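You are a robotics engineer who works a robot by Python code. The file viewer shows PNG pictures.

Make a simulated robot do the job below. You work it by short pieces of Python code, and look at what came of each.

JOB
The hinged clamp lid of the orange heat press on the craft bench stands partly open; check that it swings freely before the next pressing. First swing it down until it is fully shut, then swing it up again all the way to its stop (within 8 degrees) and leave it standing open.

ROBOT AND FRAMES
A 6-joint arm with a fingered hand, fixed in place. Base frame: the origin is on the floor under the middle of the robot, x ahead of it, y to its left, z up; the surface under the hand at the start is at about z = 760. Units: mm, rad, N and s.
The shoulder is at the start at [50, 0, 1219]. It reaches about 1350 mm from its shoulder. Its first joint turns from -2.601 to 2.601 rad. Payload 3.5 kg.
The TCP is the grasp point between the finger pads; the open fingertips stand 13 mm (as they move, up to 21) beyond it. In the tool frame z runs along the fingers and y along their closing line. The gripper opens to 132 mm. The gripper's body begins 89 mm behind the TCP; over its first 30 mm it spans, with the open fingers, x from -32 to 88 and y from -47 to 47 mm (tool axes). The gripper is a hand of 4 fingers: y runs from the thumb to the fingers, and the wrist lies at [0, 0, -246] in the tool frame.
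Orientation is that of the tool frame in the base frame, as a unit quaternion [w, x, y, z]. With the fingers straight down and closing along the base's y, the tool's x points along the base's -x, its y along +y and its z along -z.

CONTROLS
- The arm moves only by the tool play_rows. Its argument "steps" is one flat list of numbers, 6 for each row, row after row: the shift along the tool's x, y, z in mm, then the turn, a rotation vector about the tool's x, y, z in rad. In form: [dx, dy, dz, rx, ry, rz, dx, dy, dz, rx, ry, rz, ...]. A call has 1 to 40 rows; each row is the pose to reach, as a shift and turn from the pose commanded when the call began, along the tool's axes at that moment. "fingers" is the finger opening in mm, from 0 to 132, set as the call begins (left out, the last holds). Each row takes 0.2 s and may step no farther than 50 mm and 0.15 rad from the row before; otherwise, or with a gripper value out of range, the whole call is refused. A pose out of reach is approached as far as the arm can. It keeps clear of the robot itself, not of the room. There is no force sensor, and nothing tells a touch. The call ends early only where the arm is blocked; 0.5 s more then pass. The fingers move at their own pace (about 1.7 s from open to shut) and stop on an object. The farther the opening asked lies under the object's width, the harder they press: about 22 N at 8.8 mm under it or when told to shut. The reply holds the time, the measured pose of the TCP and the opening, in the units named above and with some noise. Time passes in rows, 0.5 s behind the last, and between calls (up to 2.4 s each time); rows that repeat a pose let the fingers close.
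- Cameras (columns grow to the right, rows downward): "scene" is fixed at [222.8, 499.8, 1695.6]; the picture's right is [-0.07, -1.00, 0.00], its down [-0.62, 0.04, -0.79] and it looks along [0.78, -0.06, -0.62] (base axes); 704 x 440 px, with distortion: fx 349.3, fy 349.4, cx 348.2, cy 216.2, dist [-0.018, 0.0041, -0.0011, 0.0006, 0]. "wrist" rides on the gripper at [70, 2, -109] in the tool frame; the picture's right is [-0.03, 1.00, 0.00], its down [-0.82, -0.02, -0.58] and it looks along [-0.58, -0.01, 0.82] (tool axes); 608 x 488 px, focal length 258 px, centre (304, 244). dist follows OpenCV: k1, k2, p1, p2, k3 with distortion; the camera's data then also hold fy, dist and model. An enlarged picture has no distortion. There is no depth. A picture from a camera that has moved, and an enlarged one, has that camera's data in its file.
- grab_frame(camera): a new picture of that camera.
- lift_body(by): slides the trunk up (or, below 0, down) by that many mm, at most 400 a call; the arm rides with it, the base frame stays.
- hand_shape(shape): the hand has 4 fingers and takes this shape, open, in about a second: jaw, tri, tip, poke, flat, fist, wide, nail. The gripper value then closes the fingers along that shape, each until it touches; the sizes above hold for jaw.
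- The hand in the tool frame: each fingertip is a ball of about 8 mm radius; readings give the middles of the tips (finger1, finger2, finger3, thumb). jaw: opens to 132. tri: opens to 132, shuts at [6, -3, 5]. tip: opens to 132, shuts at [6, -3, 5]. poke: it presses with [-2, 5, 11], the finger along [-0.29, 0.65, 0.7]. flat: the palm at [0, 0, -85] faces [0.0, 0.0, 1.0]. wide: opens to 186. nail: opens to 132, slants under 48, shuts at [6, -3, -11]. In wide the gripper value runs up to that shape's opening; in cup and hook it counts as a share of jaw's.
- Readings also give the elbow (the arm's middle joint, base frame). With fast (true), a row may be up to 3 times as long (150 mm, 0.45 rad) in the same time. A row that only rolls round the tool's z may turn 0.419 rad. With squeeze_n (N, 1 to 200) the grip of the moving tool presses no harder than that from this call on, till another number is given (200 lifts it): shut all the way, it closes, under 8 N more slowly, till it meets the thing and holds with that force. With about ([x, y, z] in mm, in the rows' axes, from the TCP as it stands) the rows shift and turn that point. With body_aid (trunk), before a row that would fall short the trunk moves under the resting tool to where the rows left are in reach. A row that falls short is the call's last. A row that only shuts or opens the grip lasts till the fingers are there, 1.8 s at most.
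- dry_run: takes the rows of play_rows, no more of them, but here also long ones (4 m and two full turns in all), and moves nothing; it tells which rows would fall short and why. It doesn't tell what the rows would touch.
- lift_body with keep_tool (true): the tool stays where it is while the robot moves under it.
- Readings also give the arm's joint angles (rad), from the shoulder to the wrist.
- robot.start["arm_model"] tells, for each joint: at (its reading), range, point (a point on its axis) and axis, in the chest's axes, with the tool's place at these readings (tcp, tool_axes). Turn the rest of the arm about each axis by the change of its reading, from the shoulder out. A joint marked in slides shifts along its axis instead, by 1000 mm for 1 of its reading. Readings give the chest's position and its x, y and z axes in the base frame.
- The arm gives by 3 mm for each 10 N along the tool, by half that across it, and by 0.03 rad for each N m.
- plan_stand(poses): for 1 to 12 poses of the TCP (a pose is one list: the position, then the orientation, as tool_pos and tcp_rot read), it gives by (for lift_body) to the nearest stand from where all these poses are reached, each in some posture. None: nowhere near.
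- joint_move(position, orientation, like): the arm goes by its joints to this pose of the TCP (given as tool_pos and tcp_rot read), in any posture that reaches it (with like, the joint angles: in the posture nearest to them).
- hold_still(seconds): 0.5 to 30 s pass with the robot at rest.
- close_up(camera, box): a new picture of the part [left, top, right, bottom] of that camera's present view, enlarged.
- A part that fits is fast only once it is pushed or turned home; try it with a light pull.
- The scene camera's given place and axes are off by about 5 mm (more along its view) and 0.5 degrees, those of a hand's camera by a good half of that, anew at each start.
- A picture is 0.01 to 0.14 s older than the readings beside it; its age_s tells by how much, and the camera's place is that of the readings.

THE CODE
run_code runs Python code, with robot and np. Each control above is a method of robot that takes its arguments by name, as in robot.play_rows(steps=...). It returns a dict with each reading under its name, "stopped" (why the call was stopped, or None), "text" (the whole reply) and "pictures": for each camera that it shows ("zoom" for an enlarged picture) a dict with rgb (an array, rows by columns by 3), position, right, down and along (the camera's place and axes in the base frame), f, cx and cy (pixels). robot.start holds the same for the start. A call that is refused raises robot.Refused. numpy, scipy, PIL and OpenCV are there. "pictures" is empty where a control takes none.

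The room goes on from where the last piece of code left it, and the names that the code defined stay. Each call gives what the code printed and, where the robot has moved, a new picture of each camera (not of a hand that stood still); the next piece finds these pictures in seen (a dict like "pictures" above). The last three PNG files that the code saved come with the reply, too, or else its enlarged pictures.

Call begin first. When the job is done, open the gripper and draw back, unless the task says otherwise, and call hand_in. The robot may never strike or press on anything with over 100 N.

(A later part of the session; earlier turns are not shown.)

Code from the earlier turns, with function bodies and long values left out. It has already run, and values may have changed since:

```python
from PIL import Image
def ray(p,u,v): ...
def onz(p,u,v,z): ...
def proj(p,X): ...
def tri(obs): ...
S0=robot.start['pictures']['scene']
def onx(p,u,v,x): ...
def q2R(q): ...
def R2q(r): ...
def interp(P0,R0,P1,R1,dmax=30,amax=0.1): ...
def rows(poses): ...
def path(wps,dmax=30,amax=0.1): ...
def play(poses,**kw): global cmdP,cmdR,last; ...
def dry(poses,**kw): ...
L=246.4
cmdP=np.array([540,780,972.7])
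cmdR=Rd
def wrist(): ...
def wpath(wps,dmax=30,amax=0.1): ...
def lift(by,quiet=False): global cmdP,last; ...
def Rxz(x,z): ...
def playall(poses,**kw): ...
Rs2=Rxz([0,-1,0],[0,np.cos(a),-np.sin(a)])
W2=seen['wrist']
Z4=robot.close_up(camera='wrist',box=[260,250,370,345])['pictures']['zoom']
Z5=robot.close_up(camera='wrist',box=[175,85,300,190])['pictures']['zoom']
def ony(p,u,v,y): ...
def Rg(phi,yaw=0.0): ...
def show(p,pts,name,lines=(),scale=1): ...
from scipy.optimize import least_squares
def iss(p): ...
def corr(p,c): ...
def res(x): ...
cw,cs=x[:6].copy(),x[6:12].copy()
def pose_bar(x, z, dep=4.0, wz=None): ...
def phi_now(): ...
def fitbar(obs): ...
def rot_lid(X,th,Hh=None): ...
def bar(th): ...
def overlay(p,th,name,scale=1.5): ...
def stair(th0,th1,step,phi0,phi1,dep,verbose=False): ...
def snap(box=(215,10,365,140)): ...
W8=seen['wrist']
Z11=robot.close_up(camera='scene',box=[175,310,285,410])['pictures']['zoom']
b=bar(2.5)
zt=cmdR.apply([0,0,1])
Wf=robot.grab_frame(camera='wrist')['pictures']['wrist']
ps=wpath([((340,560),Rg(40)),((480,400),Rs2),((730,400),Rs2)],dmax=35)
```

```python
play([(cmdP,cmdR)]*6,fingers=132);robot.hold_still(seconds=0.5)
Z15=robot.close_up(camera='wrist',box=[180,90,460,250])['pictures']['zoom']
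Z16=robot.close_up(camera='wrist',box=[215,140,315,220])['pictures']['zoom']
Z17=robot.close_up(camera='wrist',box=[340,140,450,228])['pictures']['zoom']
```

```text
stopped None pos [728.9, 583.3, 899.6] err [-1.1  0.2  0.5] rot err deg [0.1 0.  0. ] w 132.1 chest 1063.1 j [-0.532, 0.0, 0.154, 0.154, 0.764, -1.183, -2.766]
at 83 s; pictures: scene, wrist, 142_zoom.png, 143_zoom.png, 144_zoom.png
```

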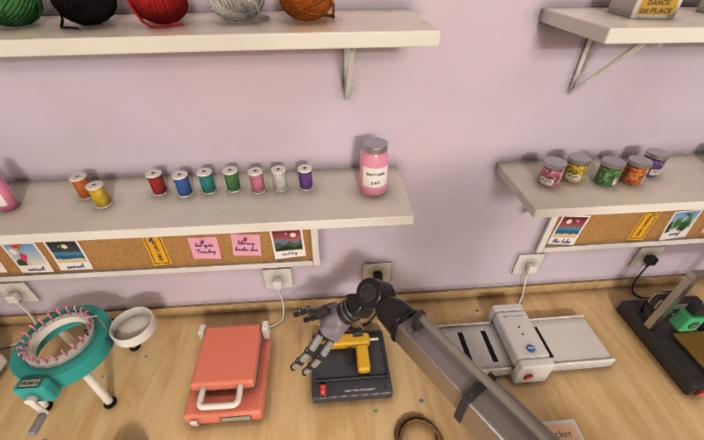

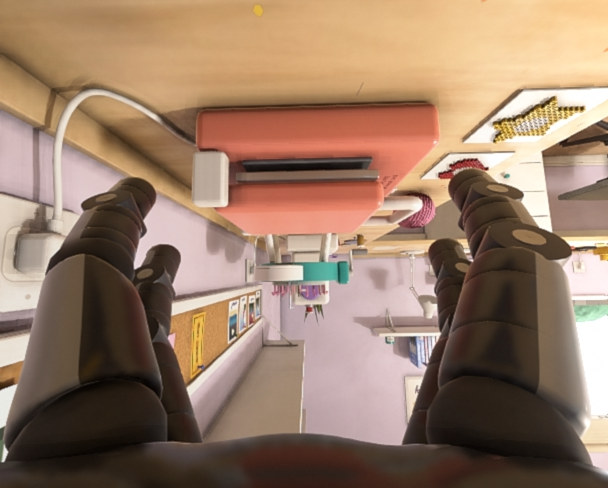

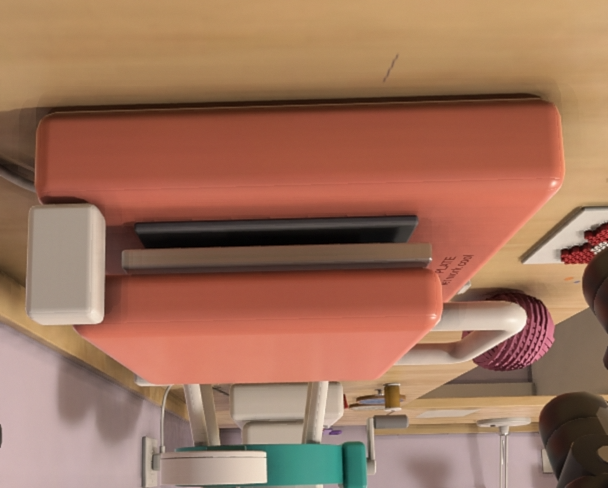

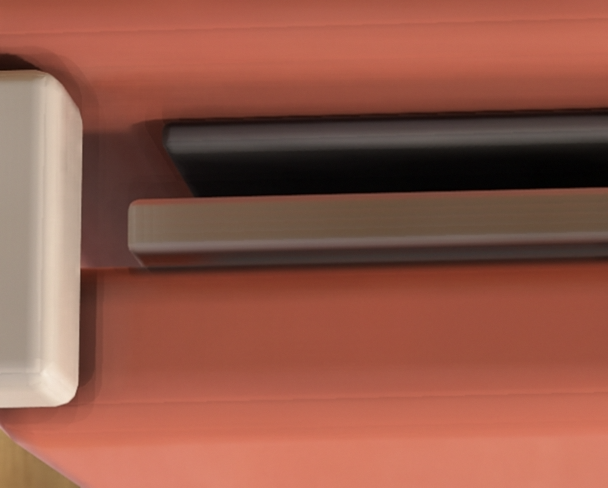

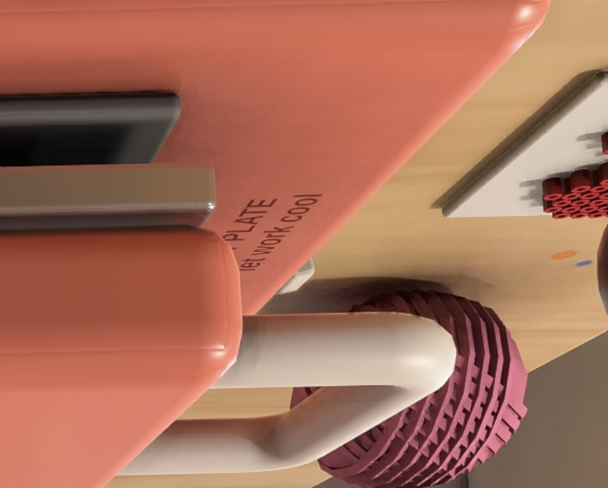

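```python
np.set_printoptions(precision=2,suppress=True)
a,b=corr(Z16,cw),corr(Z17,cw)
ub,uf=ony(a,131,200,705),ony(b,214,164,705)
lb,lf=ony(a,166,124,705),ony(b,178,91,705)
print(ub,uf,lb,lf)
ang=lambda p,q:np.degrees(np.arctan2(q[2]-p[2],p[0]-q[0]))
print('upper',ang(ub,uf),'lower',ang(lb,lf))
c=corr(Z15,cw);print('base bottom',ang(ony(c,60,113,688),ony(c,535,99,688)))
hc=ony(b,415,350,736);print('handle corner',hc)
# start: same edge seen from the side
ub0,uf0=ony(corr(Z5,cw),346,333,705),ony(corr(Z4,cw),347,124,705);print(ub0,uf0,ang(ub0,uf0))
hc0=ony(corr(Z4,cw),368,398,736);print(hc0)
P0=np.array([ub0,uf0,hc0])[:,[0,2]];P1=np.array([ub,uf,hc])[:,[0,2]]
def f(x):
    a=np.radians(x[2]);d=P1-x[:2]
    return (x[:2]+np.c_[d[:,0]*np.cos(a)+d[:,1]*np.sin(a),-d[:,0]*np.sin(a)+d[:,1]*np.cos(a)]-P0).ravel()
s=least_squares(f,[818,834,58]);print(s.x,s.fun)
```

```text
[795.55 705.   818.16] [656.37 705.   818.44] [790.01 705.   805.42] [662.02 705.   804.77]
upper 0.11357432761479828 lower -0.28948742039745856
base bottom -0.030066865208560455
handle corner [610.42 736.   844.35]
[786.22 705.   846.28] [713.48 705.   963.22] 58.11925316521453
[ 709.13  736.   1017.53]
[816.51 840.37  57.72] [ 0.33 -0.05 -1.03  0.84  0.7  -0.79]
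at 83 s; pictures: none, as the robot has not moved
```

```python
H=np.array([816.5,840.4]);TH0=57.8
print(bar(0),bar(57.8),bar(90),bar(110))
Zs=robot.close_up(camera='wrist',box=[220,320,360,440])['pictures']['zoom']
Wn=seen['wrist']
print(fitbar([(corr(Wn,cw),302,425),(corr(W2,cw),303,425),(corr(S0,cs),230,235)]))
print(onz(corr(Wn,cw),302,425,1235),onz(corr(Wn,cw),304,350,1235),onz(corr(S0,cs),230,235,1235),onz(corr(S0,cs),413,223,1235))
```

```text
[606.1  844.08] [ 707.5 1020.4] [ 820.18 1050.8 ] [ 891.92 1036.85]
(array([ 746.54, 1248.19]), array([ 1.89, -1.9 , -0.01]))
[ 747.54 1052.19 1235.  ] [ 754.19 1604.47 1235.  ] [ 761.98  698.6  1235.  ] [ 772.9   324.67 1235.  ]
at 83 s; pictures: 146_zoom.png
```

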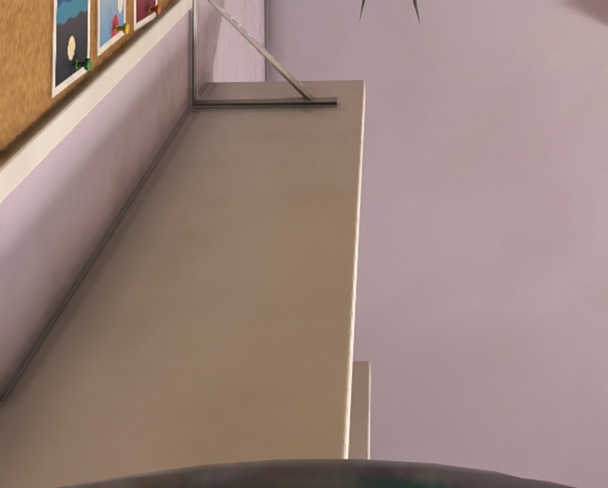

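```python
np.set_printoptions(precision=1,suppress=True)
lift(45)
playall(wpath([((480,400),Rs2),((340,560),Rg(40)),((320,779),Rg(30))],dmax=35),fingers=40)
DEP=15.0
b=bar(0);lift(b[1]+(L-DEP)*np.sin(np.radians(39))-wrist()[2])
zt=Rg(39).apply([0,0,1])
P,Rr=pose_bar(b[0]-zt[0]*50,b[1]-zt[2]*50,DEP)
playall(wpath([((P-Rr.apply([0,0,L]))[:2],Rr)],dmax=15))
play([pose_bar(b[0]-zt[0]*s,b[1]-zt[2]*s,DEP) for s in np.linspace(45,0,10)])
W=robot.grab_frame(camera='wrist')['pictures']['wrist'];overlay(W,0,'a.png')
```

```text
lift None [727.2, 583.2, 945.4] err [-2.8  0.1  1.3] chest 1109.6
stopped None pos [532.9, 778.8, 985.9] err [-0.5 -0.2  0.1] rot err deg [-0.3  0.1 -0.1] w 39.5 chest 1108.1 j [-1.239, 0.0, 0.173, 0.173, -1.023, -1.29, -1.742]
lift None [532.3, 778.6, 864.9] err [-1.1 -0.4 -1.6] chest 989.1
stopped None pos [579.8, 778.2, 866.5] err [-0.5 -0.8 -1.6] rot err deg [-0.3 -0.1 -0.1] w 39.5 chest 988.7 j [-1.185, 0.0, 0.18, 0.18, -1.025, -1.241, -1.77]
stopped None pos [614.5, 777.6, 834.4] err [-3.3 -1.4 -0.2] rot err deg [-0.   0.3 -0.1] w 38.6 chest 990.0 j [-1.122, 0.0, 0.192, 0.192, -0.836, -1.23, -1.864]
at 96 s; pictures: scene, wrist, a.png
```

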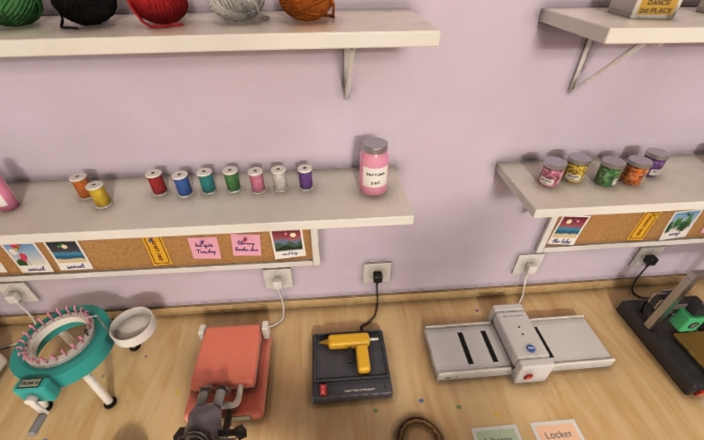

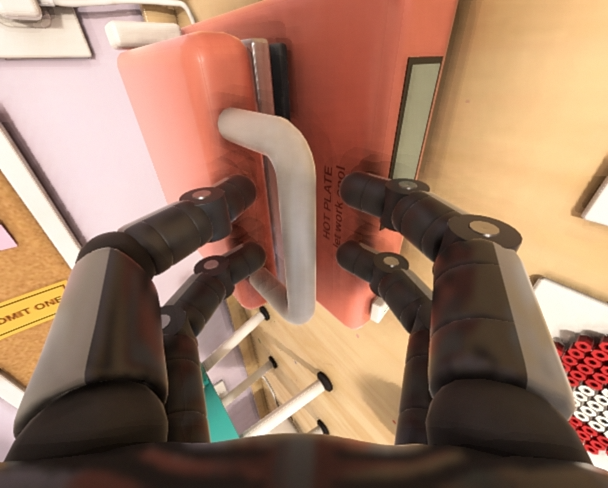

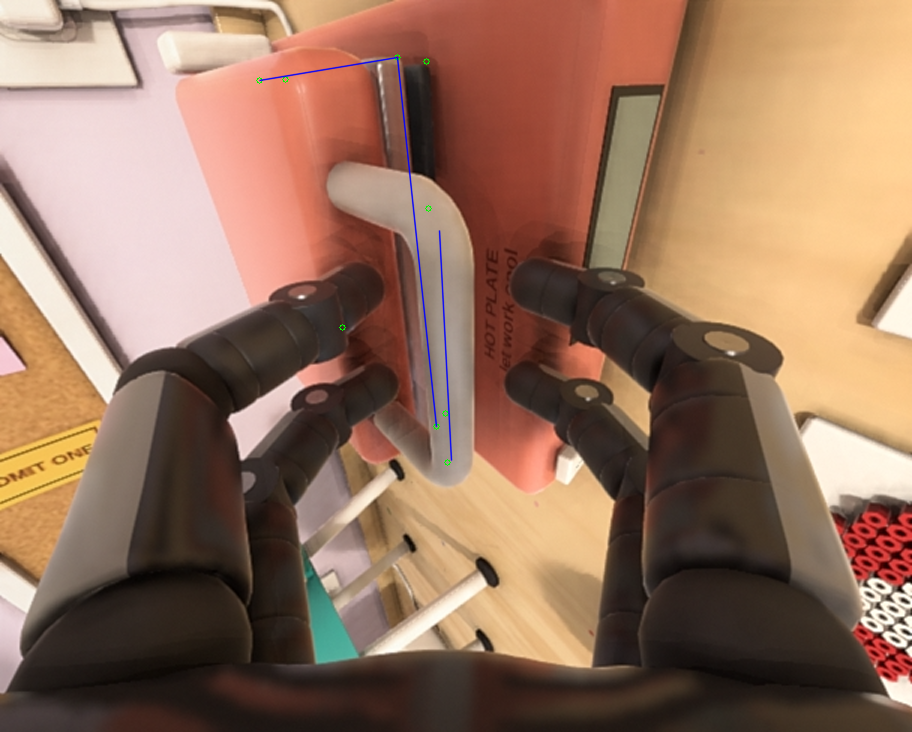

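```python
DEP=14.0
play([pose_bar(*bar(0),DEP)]*6,fingers=0,squeeze_n=10);print(last['fingertips'])
stair(0,20,2,phi_now(),39,DEP,True)
W=robot.grab_frame(camera='wrist')['pictures']['wrist'];overlay(W,19,'a.png')
```

```text
stopped None pos [615.7, 778.6, 834.4] err [-1.3 -0.4 -0.9] rot err deg [-0.1  0.1 -0.2] w 0.0 chest 989.9 j [-1.122, 0.0, 0.192, 0.192, -0.841, -1.229, -1.862]
[[18.4, 7.7, 5.8], [-18.3, 7.3, 5.8], [-17.6, -6.2, 6.2], [17.8, -6.0, 5.6]]
2.0 [616.8, 778.1, 841.3] err [-0.3 -0.9 -1.3] w 0.0 [5.0, 5.0, -5.8, -4.7]
4.0 [616.2, 779.7, 849.0] err [-1.3  0.7 -1. ] w 0.0 [5.0, 5.0, -5.8, -4.7]
6.0 [616.5, 779.4, 857.3] err [-1.7  0.4  0. ] w 0.0 [5.0, 5.0, -5.8, -4.7]
8.0 [617.9, 780.1, 865.1] err [-1.1  1.1  0.6] w 0.0 [5.0, 5.0, -5.8, -4.7]
10.0 [620.4, 779.4, 872.8] err [0.2 0.4 1. ] w 0.0 [5.0, 5.0, -5.8, -4.7]
12.0 [621.1, 779.3, 879.3] err [-0.5  0.3  0.3] w 0.0 [5.0, 5.0, -5.8, -4.7]
14.0 [622.7, 778.7, 885.8] err [-0.5 -0.3 -0.3] w 0.0 [5.0, 5.0, -5.8, -4.7]
16.0 [624.6, 780.1, 893.1] err [-0.5  1.1 -0. ] w 0.0 [5.0, 5.0, -5.8, -4.7]
18.0 [627.7, 779.7, 899.1] err [ 0.4  0.7 -1. ] w 0.0 [5.0, 5.0, -5.8, -4.7]
20.0 [629.8, 779.1, 906.9] err [ 0.1  0.1 -0.1] w 0.0 [5.0, 5.0, -5.8, -4.7]
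stopped None pos [629.9, 780.0, 907.9] err [-1.   1.   0.9] rot err deg [ 0.   0.  -0.3] w 0.0 chest 1060.9 j [-1.108, 0.0, 0.195, 0.195, -0.84, -1.218, -1.871]
at 109 s; pictures: scene, wrist, a.png
```

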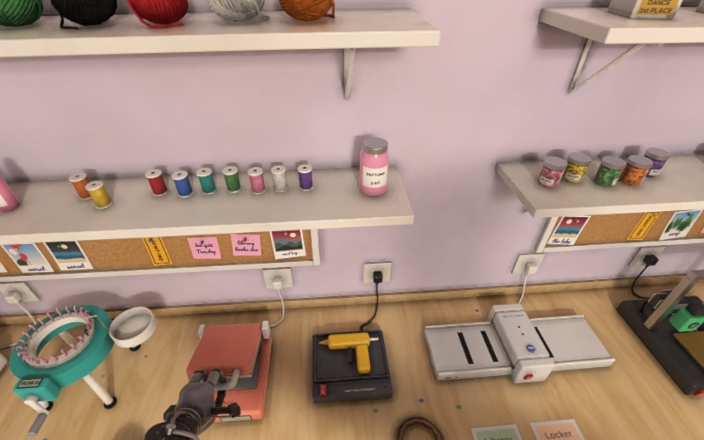

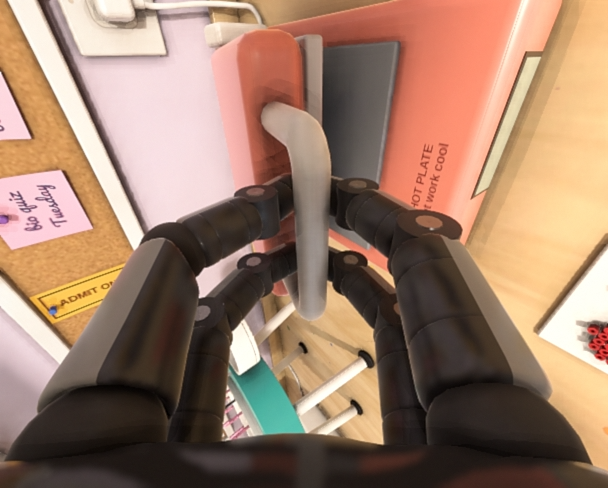

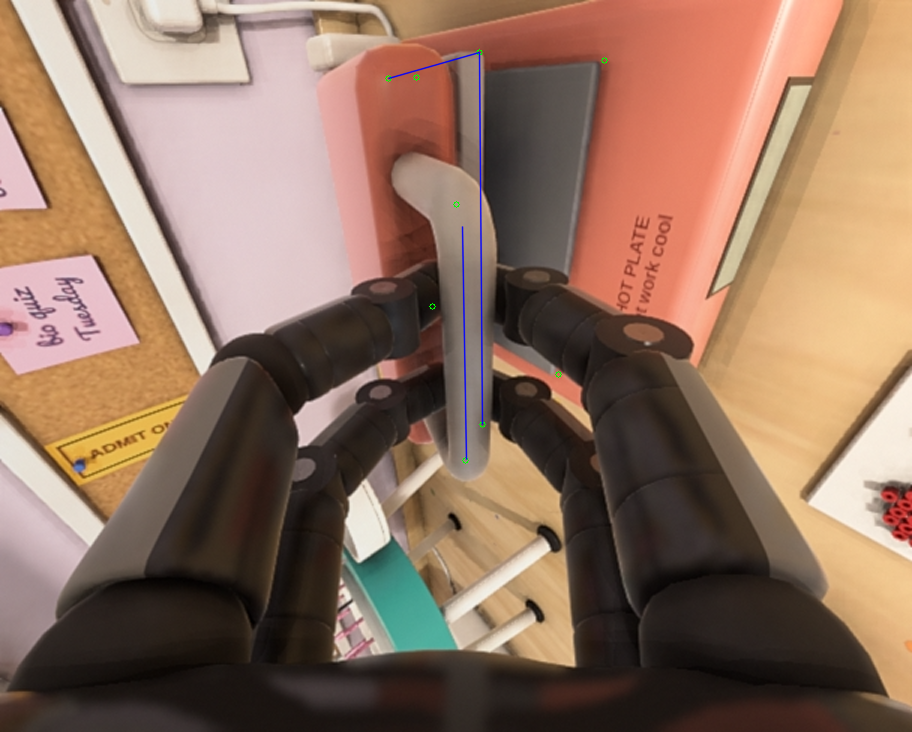

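```python
stair(20,58,2,phi_now(),38,DEP,True)
print(wrist())
W=robot.grab_frame(camera='wrist')['pictures']['wrist'];overlay(W,56,'a.png')
```

```text
22.0 [632.6, 780.0, 912.6] err [ 0.3  1.  -1.2] w 0.0 [5.0, 5.0, -5.8, -4.7]
24.0 [635.1, 779.6, 920.0] err [-0.1  0.6 -0.6] w 0.0 [5.0, 5.0, -5.8, -4.7]
26.0 [639.4, 778.4, 926.2] err [ 1.1 -0.6 -1. ] w 0.0 [5.0, 5.0, -5.8, -4.7]
28.0 [641.4, 779.7, 933.3] err [-0.2  0.7 -0.4] w 0.0 [5.0, 5.0, -5.8, -4.7]
30.0 [646.4, 778.1, 939.5] err [ 1.2 -0.9 -0.5] w 0.0 [5.0, 5.0, -5.8, -4.7]
32.0 [650.6, 780.0, 945.7] err [ 1.6  1.  -0.6] w 0.0 [5.0, 5.0, -5.8, -4.7]
34.0 [653.8, 777.9, 951.7] err [ 0.8 -1.1 -0.7] w 0.0 [5.0, 5.0, -5.8, -4.7]
36.0 [657.2, 779.2, 957.9] err [-0.   0.2 -0.4] w 0.0 [5.0, 5.0, -5.8, -4.7]
38.0 [663.2, 779.0, 963.2] err [ 1.5  0.  -0.9] w 0.0 [5.0, 5.0, -5.8, -4.7]
40.0 [667.1, 778.3, 970.1] err [ 0.8 -0.7  0.3] w 0.0 [6.4, 5.0, -5.8, -4.7]
42.0 [671.7, 779.0, 974.4] err [ 0.6  0.  -0.8] w 0.0 [6.2, 5.0, -5.8, -4.7]
44.0 [677.3, 778.7, 979.0] err [ 1.2 -0.3 -1.5] w 0.0 [5.8, 5.0, -5.8, -4.7]
46.0 [682.2, 779.0, 984.4] err [ 0.9  0.  -1.2] w 0.0 [6.5, 5.0, -5.1, -4.1]
48.0 [687.2, 778.5, 988.6] err [ 0.5 -0.5 -2. ] w 0.0 [6.5, 5.0, -5.3, -4.3]
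50.0 [692.1, 778.8, 993.9] err [-0.2 -0.2 -1.4] w 0.0 [6.5, 5.0, -4.1, -4.3]
52.0 [699.4, 778.3, 998.6] err [ 1.4 -0.7 -1.2] w 0.0 [6.5, 5.0, -4.4, -3.5]
54.0 [703.7, 778.9, 1002.9] err [-0.2 -0.1 -1.2] w 0.0 [6.5, 5.0, -4.8, -4.2]
56.0 [710.2, 778.9, 1007.4] err [ 0.3 -0.1 -0.9] w 0.0 [6.5, 5.0, -5.6, -3.8]
58.0 [715.6, 778.9, 1010.3] err [-0.4 -0.1 -1.9] w 0.0 [6.5, 5.0, -4.8, -3.8]
stopped None pos [717.4, 779.6, 1013.4] err [-1.8  0.6  1.2] rot err deg [-0.   0.1 -0.2] w 0.0 chest 1163.9 j [-1.025, 0.0, 0.216, 0.216, -0.829, -1.15, -1.927]
[ 525.   779.  1163.9]
at 131 s; pictures: scene, wrist, a.png
```

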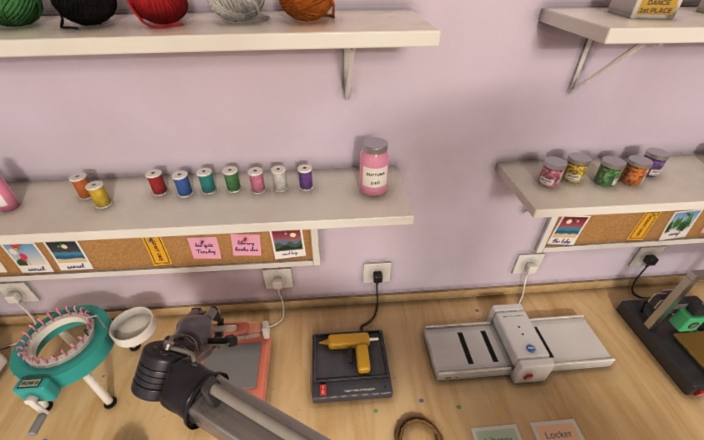

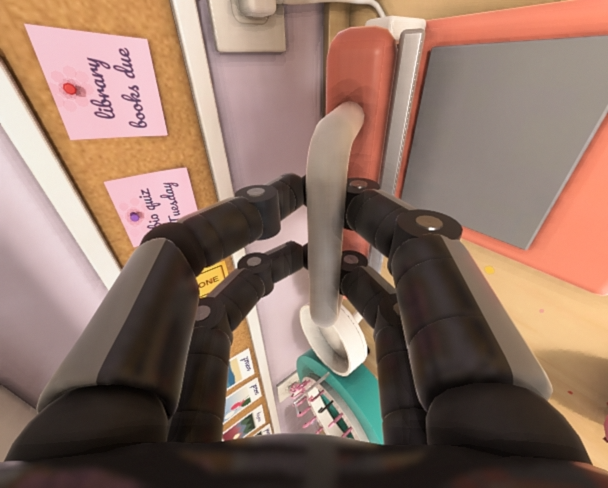

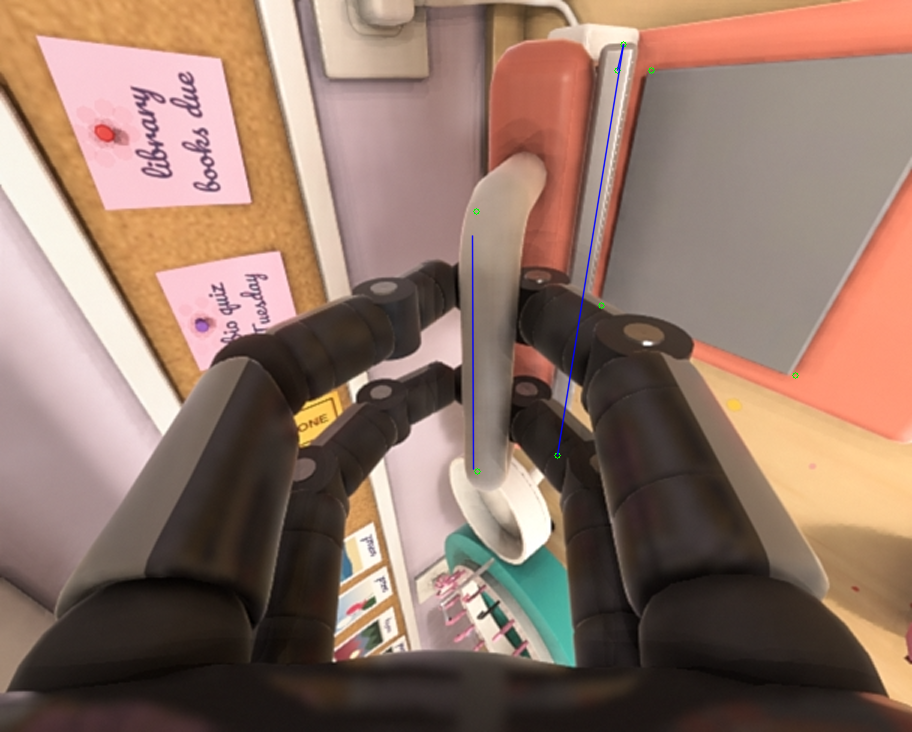

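```python
stair(58,62,0.7,phi_now(),46,12,False)
W=robot.grab_frame(camera='wrist')['pictures']['wrist'];overlay(W,59,'a.png')
stair(62,68,1.2,phi_now(),50,12,True)
print(wrist())
W=robot.grab_frame(camera='wrist')['pictures']['wrist'];overlay(W,65,'b.png')
```

```text
62.0 [728.0, 779.9, 1016.5] err [-0.2  0.9 -2.8] w 0.0 [5.4, 6.0, -5.1, -3.6]
stopped None pos [729.0, 780.7, 1017.2] err [-0.3  1.7 -2.1] rot err deg [ 0.2 -0.  -0. ] w 0.0 chest 1196.4 j [-0.993, 0.0, 0.225, 0.225, -0.682, -1.18, -2.004]
63.2 [732.7, 780.1, 1019.4] err [ 1.5  1.1 -1.7] w 0.0 [5.4, 5.7, -5.1, -3.6]
64.4 [734.4, 780.7, 1019.8] err [-0.6  1.7 -3.1] w 0.0 [5.4, 5.7, -5.1, -3.6]
65.6 [738.9, 779.6, 1022.0] err [ 0.   0.6 -2.6] w 0.0 [5.4, 6.3, -5.1, -3.6]
66.8 [742.3, 779.6, 1023.9] err [-0.5  0.6 -2.3] w 0.0 [5.4, 6.0, -5.1, -3.6]
68.0 [747.4, 779.7, 1027.0] err [ 0.6  0.7 -0.7] w 0.0 [5.4, 6.0, -5.1, -3.6]
stopped None pos [747.8, 780.1, 1026.5] err [-1.   1.1 -1.2] rot err deg [ 0.  -0.1 -0.3] w 0.0 chest 1215.9 j [-0.967, 0.0, 0.234, 0.234, -0.609, -1.196, -2.054]
[ 590.4  779.  1216.4]
at 145 s; pictures: scene, wrist, a.png, b.png
```

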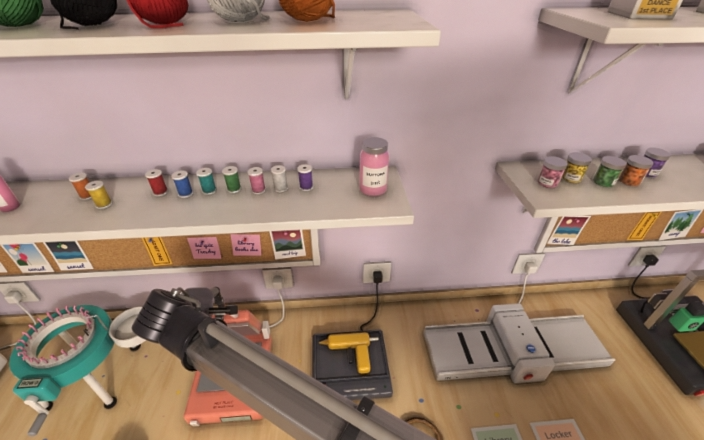

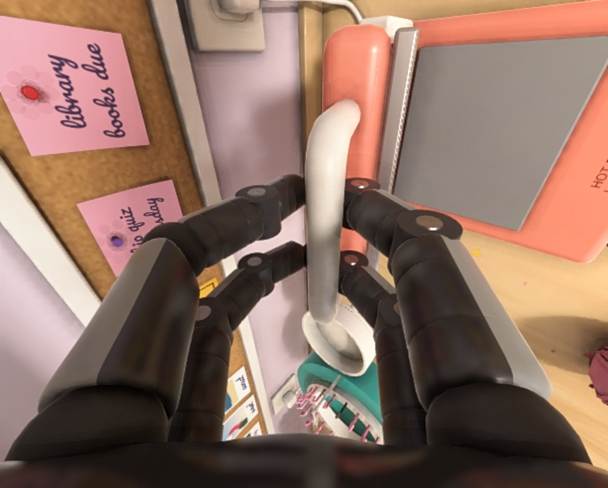

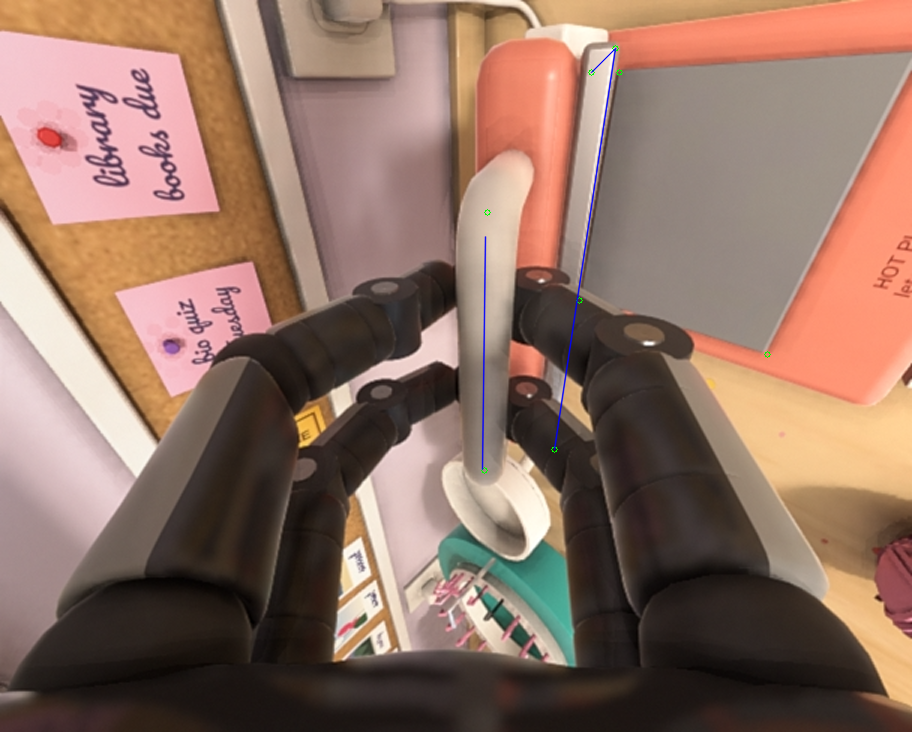

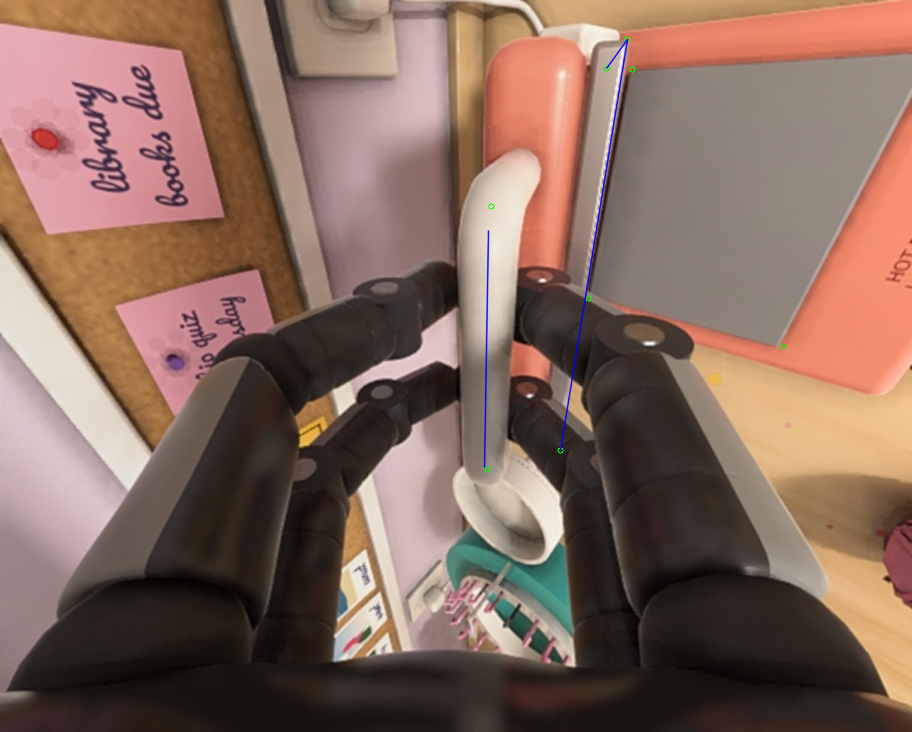

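```python
def theta_from(p,u,v):
    p=corr(p,cs if iss(p) else cw);o,d=ray(p,u,v);n=np.cross(d,[0,1,0]);n/=np.linalg.norm(n)
    return least_squares(lambda t:(np.array([bar(t[0])[0],0,bar(t[0])[1]])-o)@n,[70.]).x[0]
print(theta_from(W,325,215))
ims=[]
for t0,t1 in [(68,72),(72,76)]:
    play([pose_bar(*bar(t),12) for t in np.linspace(t0+0.8,t1,5)]);print(last['fingertips'],wrist())
    W=robot.grab_frame(camera='wrist')['pictures']['wrist'];overlay(W,t1-3,f'a{t1}.png')
```

```text
64.89721034432411
stopped None pos [760.3, 780.5, 1031.4] err [-2.7  1.5 -1.3] rot err deg [-0.  -0.1 -0.1] w 0.0 chest 1216.8 j [-0.96, 0.0, 0.236, 0.236, -0.632, -1.18, -2.051]
[[18.3, 5.4, 4.0], [-17.9, 6.0, 4.6], [-17.9, -5.1, 4.3], [17.1, -3.6, 3.8]] [ 598.8  779.  1216.4]
stopped None pos [776.5, 779.8, 1037.0] err [-0.9  0.8  0.3] rot err deg [-0.2 -0.2 -0.2] w 0.0 chest 1216.6 j [-0.949, 0.0, 0.239, 0.239, -0.656, -1.162, -2.049]
[[18.3, 5.4, 4.0], [-17.9, 6.0, 4.6], [-17.9, -5.1, 4.3], [17.1, -3.6, 3.8]] [ 608.8  779.  1216.4]
at 148 s; pictures: scene, wrist, a72.png, a76.png
```

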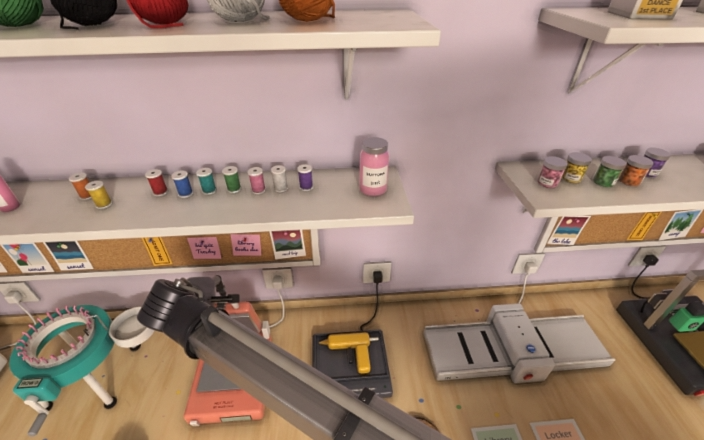

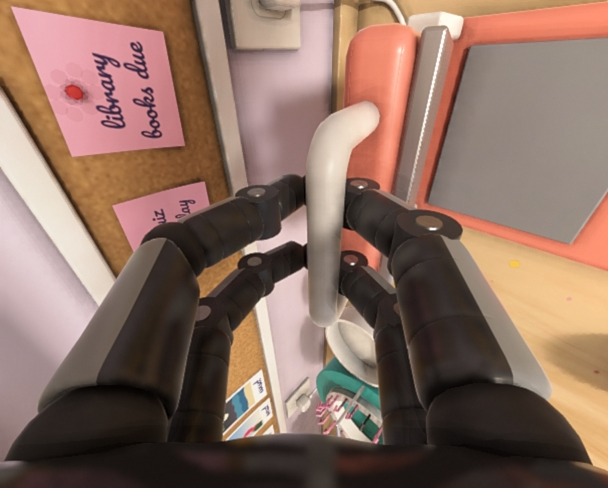

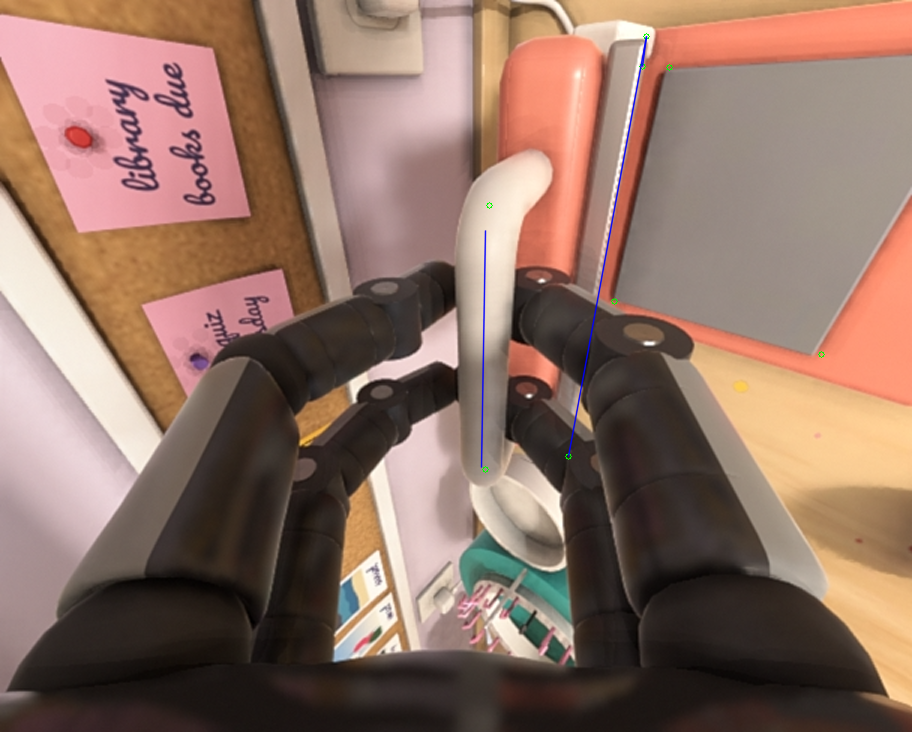

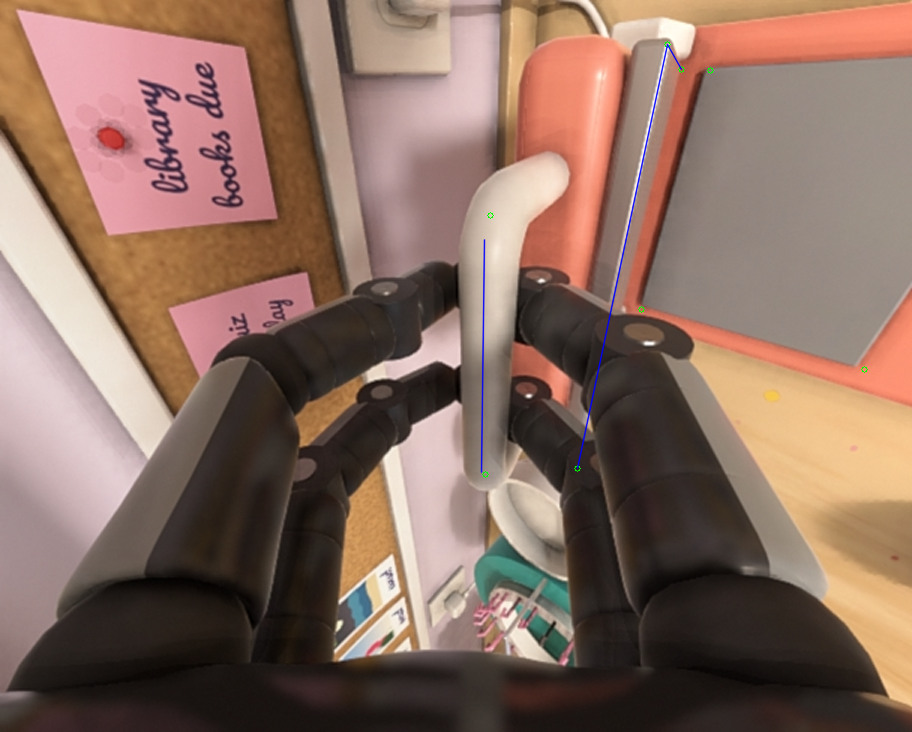

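```python
def bar_u(p,v=197):
    g=p['rgb'][v-1:v+2].mean(axis=(0,2));idx=np.where(g[295:375]>105)[0]+295
    runs=np.split(idx,np.where(np.diff(idx)>1)[0]+1);r_=max(runs,key=len);return (r_[0]+r_[-1])/2,len(r_)
print(bar_u(W),theta_from(W,bar_u(W)[0],197))
tc=76
def go(to,step=2,dep=12,lagmax=5.5):
    global tc,W
    while tc<to-1e-6:
        ps=[pose_bar(*bar(t),dep) for t in np.linspace(tc+step/3,tc+step,3)]
        r=play(ps);tc+=step
        W=robot.grab_frame(camera='wrist')['pictures']['wrist'];u,n=bar_u(W);th=theta_from(W,u,197)
        e=np.linalg.norm(np.array(r['tool_pos'])-cmdP)
        print('   cmd',tc,'lid',round(th,1),'u',u,n,'phi',round(phi_now(),1),'wrist',wrist(),[t[1] for t in r['fingertips']])
        if r['stopped'] or tc-th>lagmax or e>5: print('halt');break
    return th
th=go(88);overlay(W,th,'a.png')
```

```text
(np.float64(326.0), 37) 72.54778938112374
stopped None pos [783.7, 778.6, 1037.8] err [-0.9 -0.4 -0.5] rot err deg [-0.1  0.4 -0.2] w 0.0 chest 1216.7 j [-0.944, 0.0, 0.241, 0.241, -0.656, -1.159, -2.053]
   cmd 78 lid 74.5 u 325.0 37 phi 46.3 wrist [ 614.4  779.  1216.4] [5.4, 6.0, -5.1, -3.6]
stopped None pos [790.8, 779.4, 1038.9] err [-1.2  0.4 -0.7] rot err deg [-0.   0.1 -0.1] w 0.0 chest 1215.2 j [-0.941, 0.0, 0.243, 0.243, -0.668, -1.15, -2.051]
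   cmd 80 lid 76.2 u 327.0 37 phi 45.8 wrist [ 620.3  779.  1216.4] [5.4, 6.0, -5.1, -3.6]
stopped None pos [799.4, 779.6, 1039.6] err [ 0.1  0.6 -1.1] rot err deg [-0.1 -0.2 -0.2] w 0.0 chest 1215.1 j [-0.935, 0.0, 0.244, 0.244, -0.672, -1.145, -2.053]
   cmd 82 lid 78.1 u 327.0 37 phi 45.5 wrist [ 626.5  779.  1216.4] [5.4, 4.3, -5.1, -3.6]
stopped None pos [803.4, 779.6, 1039.1] err [-3.2  0.6 -2.4] rot err deg [-0.2  0.1 -0.3] w 0.0 chest 1215.2 j [-0.93, 0.0, 0.246, 0.246, -0.672, -1.141, -2.056]
   cmd 84 lid 79.5 u 328.5 38 phi 45.2 wrist [ 633.1  779.  1216.4] [5.4, 4.3, -5.1, -3.6]
stopped None pos [810.2, 778.9, 1040.5] err [-3.8 -0.1 -1.6] rot err deg [ 0.1  0.4 -0.1] w 0.0 chest 1217.1 j [-0.927, 0.0, 0.248, 0.248, -0.668, -1.14, -2.061]
   cmd 86 lid 79.9 u 336.0 39 phi 45.0 wrist [ 639.9  779.  1216.4] [5.4, 6.5, -5.1, -3.6]
halt
at 153 s; pictures: scene, wrist, a.png
```

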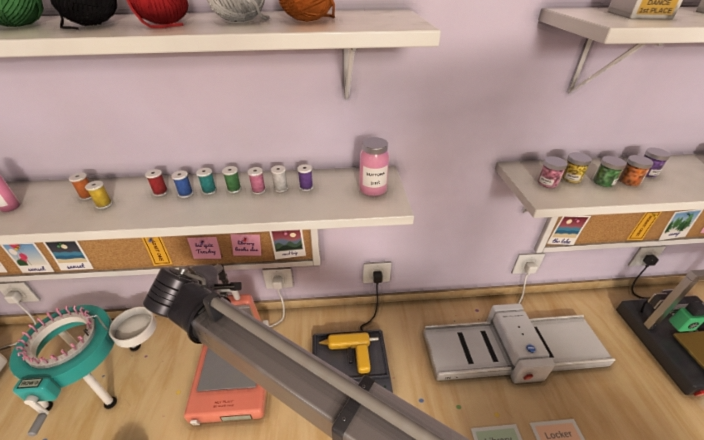

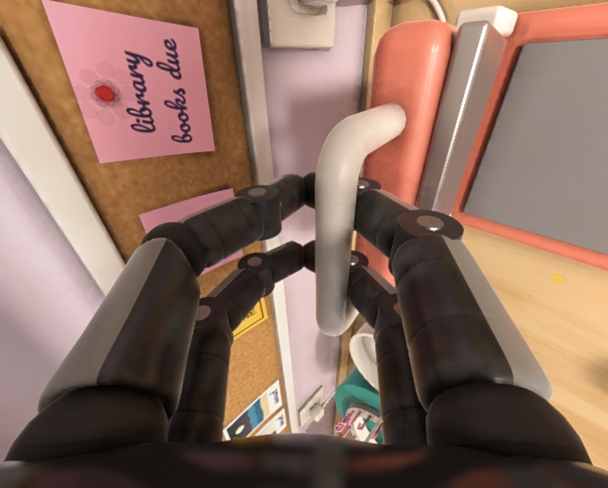

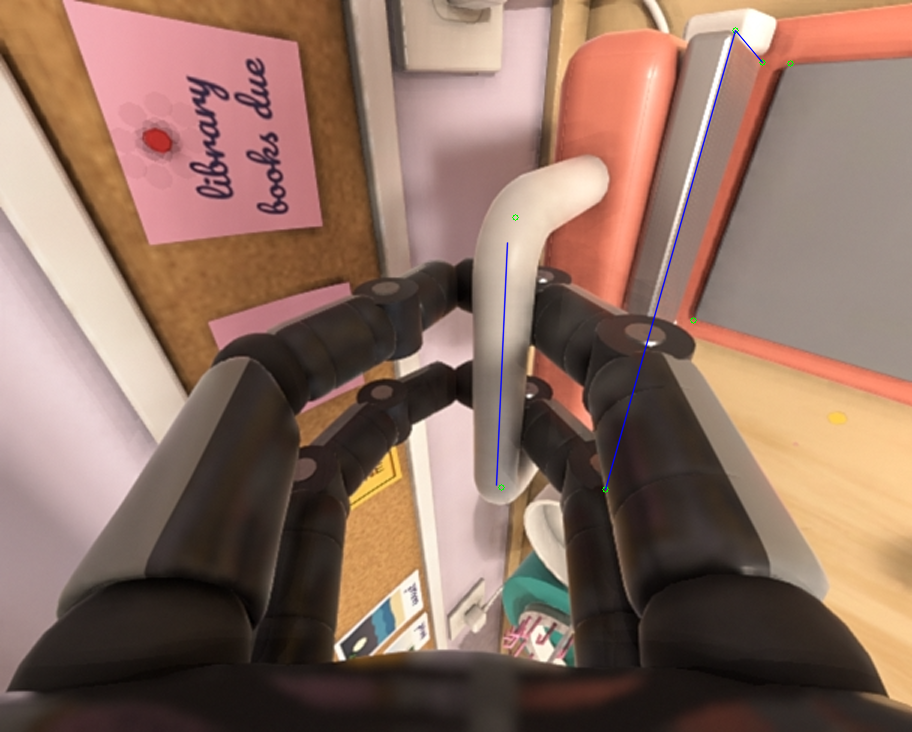

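```python
play([pose_bar(*bar(t),12) for t in (85,84,83,82,81,80.5)])
play([(cmdP,cmdR)]*5,fingers=40)
W=robot.grab_frame(camera='wrist')['pictures']['wrist'];overlay(W,80,'a.png')
b=bar(80.5);zt=cmdR.apply([0,0,1])
play([pose_bar(b[0]-zt[0]*s,b[1]-zt[2]*s,12) for s in np.linspace(5,45,8)])
play([(cmdP+[-x,0,0],cmdR) for x in (15,30,45)])
robot.hold_still(seconds=1.5)
W=robot.grab_frame(camera='wrist')['pictures']['wrist'];overlay(W,80,'b.png');print(wrist())
```

```text
stopped None pos [792.2, 779.1, 1039.1] err [-1.6  0.1 -0.8] rot err deg [-0.2  0.  -0.1] w 0.0 chest 1216.4 j [-0.939, 0.0, 0.243, 0.243, -0.667, -1.15, -2.053]
stopped None pos [792.0, 779.2, 1039.0] err [-1.8  0.2 -0.9] rot err deg [-0.1  0.  -0.2] w 39.6 chest 1216.3 j [-0.939, 0.0, 0.243, 0.243, -0.667, -1.15, -2.053]
stopped None pos [762.0, 779.2, 1073.3] err [-1.8  0.2 -0.5] rot err deg [ 0.2  0.3 -0.1] w 39.6 chest 1216.9 j [-0.99, 0.0, 0.227, 0.227, -0.86, -1.108, -1.932]
stopped None pos [717.7, 777.3, 1074.2] err [-1.1 -1.7  0.4] rot err deg [ 0.2  0.2 -0.3] w 39.6 chest 1216.7 j [-1.031, 0.0, 0.215, 0.215, -0.876, -1.14, -1.902]
[ 517.9  779.  1216.4]
at 161 s; pictures: scene, wrist, a.png, b.png
```

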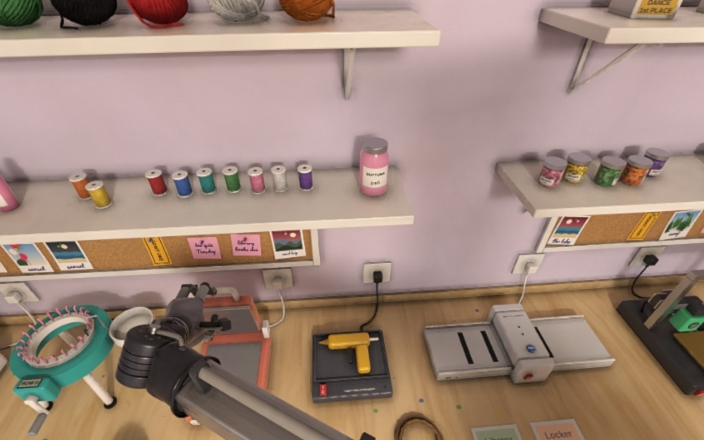

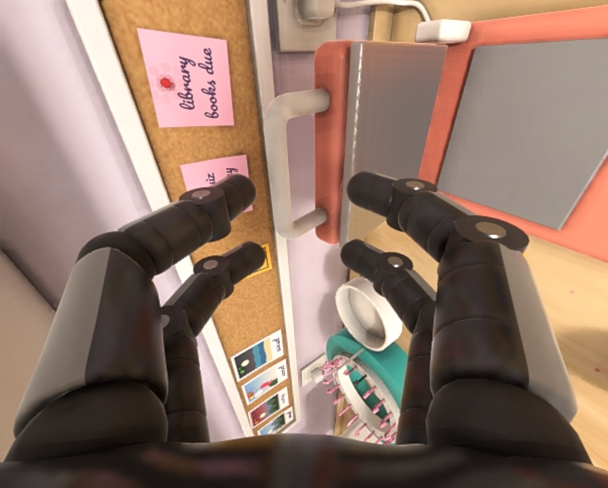

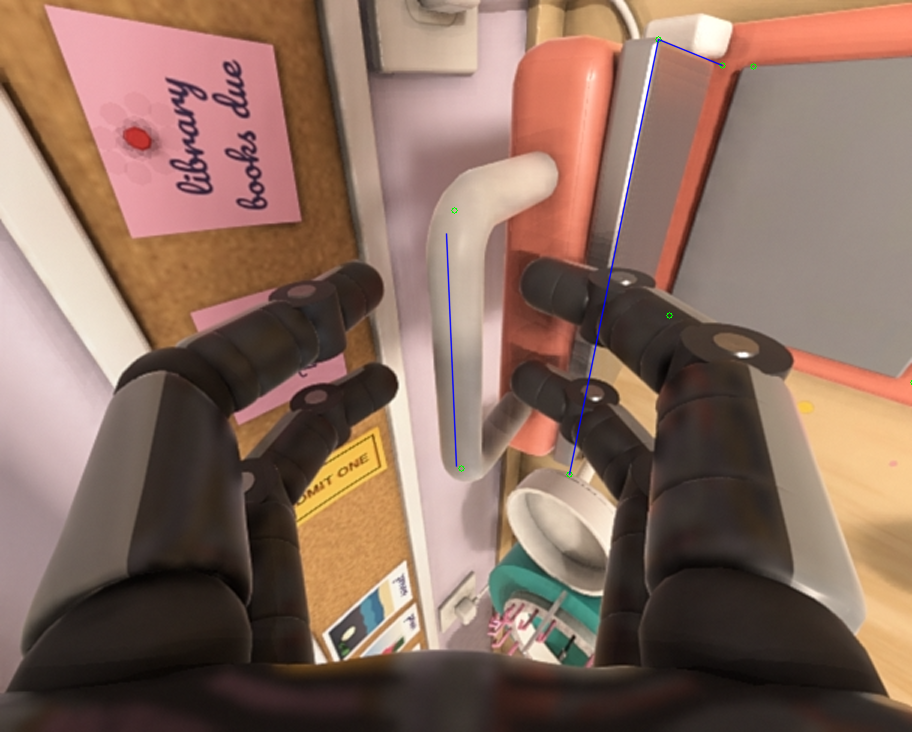

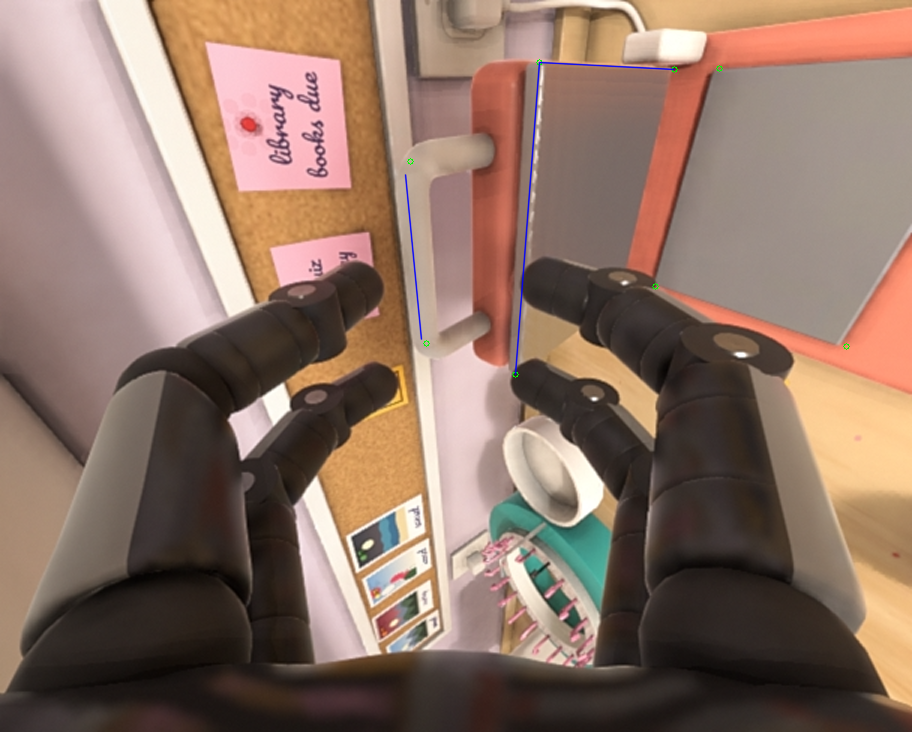

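```python
play([(cmdP+[-x,0,0],cmdR) for x in (15,30,45)])
b=bar(79);print(b)
lift(1048+262*np.sin(np.radians(6))-wrist()[2])
playall(wpath([((470,779),Rg(6))],dmax=20),fingers=5)
print(last['fingertips'])
Za=robot.close_up(camera='scene',box=[175,270,285,345])['pictures']['zoom']
robot.hold_still(seconds=10)
Zb=robot.close_up(camera='scene',box=[175,270,285,345])['pictures']['zoom']
W=robot.grab_frame(camera='wrist')['pictures']['wrist'];overlay(W,79,'a.png');overlay(Za,79,'b.png',1);overlay(Zb,79,'c.png',1)
```

```text
stopped None pos [672.4, 779.7, 1073.3] err [-1.4  0.7 -0.5] rot err deg [ 0.1  0.2 -0.1] w 39.6 chest 1216.7 j [-1.073, 0.0, 0.202, 0.202, -0.885, -1.173, -1.873]
[ 780.  1047.6]
lift None [672.5, 778.9, 933.7] err [-1.3 -0.1  0.9] chest 1077.2
stopped None pos [712.7, 779.8, 1048.7] err [-2.4  0.8 -0.9] rot err deg [ 0.1  0.  -0.1] w 4.7 chest 1075.2 j [-1.079, 0.0, 0.202, 0.202, -1.449, -1.082, -1.627]
[[17.7, 11.5, 4.8], [-18.2, 10.9, 5.3], [-17.8, -9.4, 3.8], [17.7, -10.3, 4.6]]
at 175 s; pictures: scene, wrist, a.png, b.png, c.png
```

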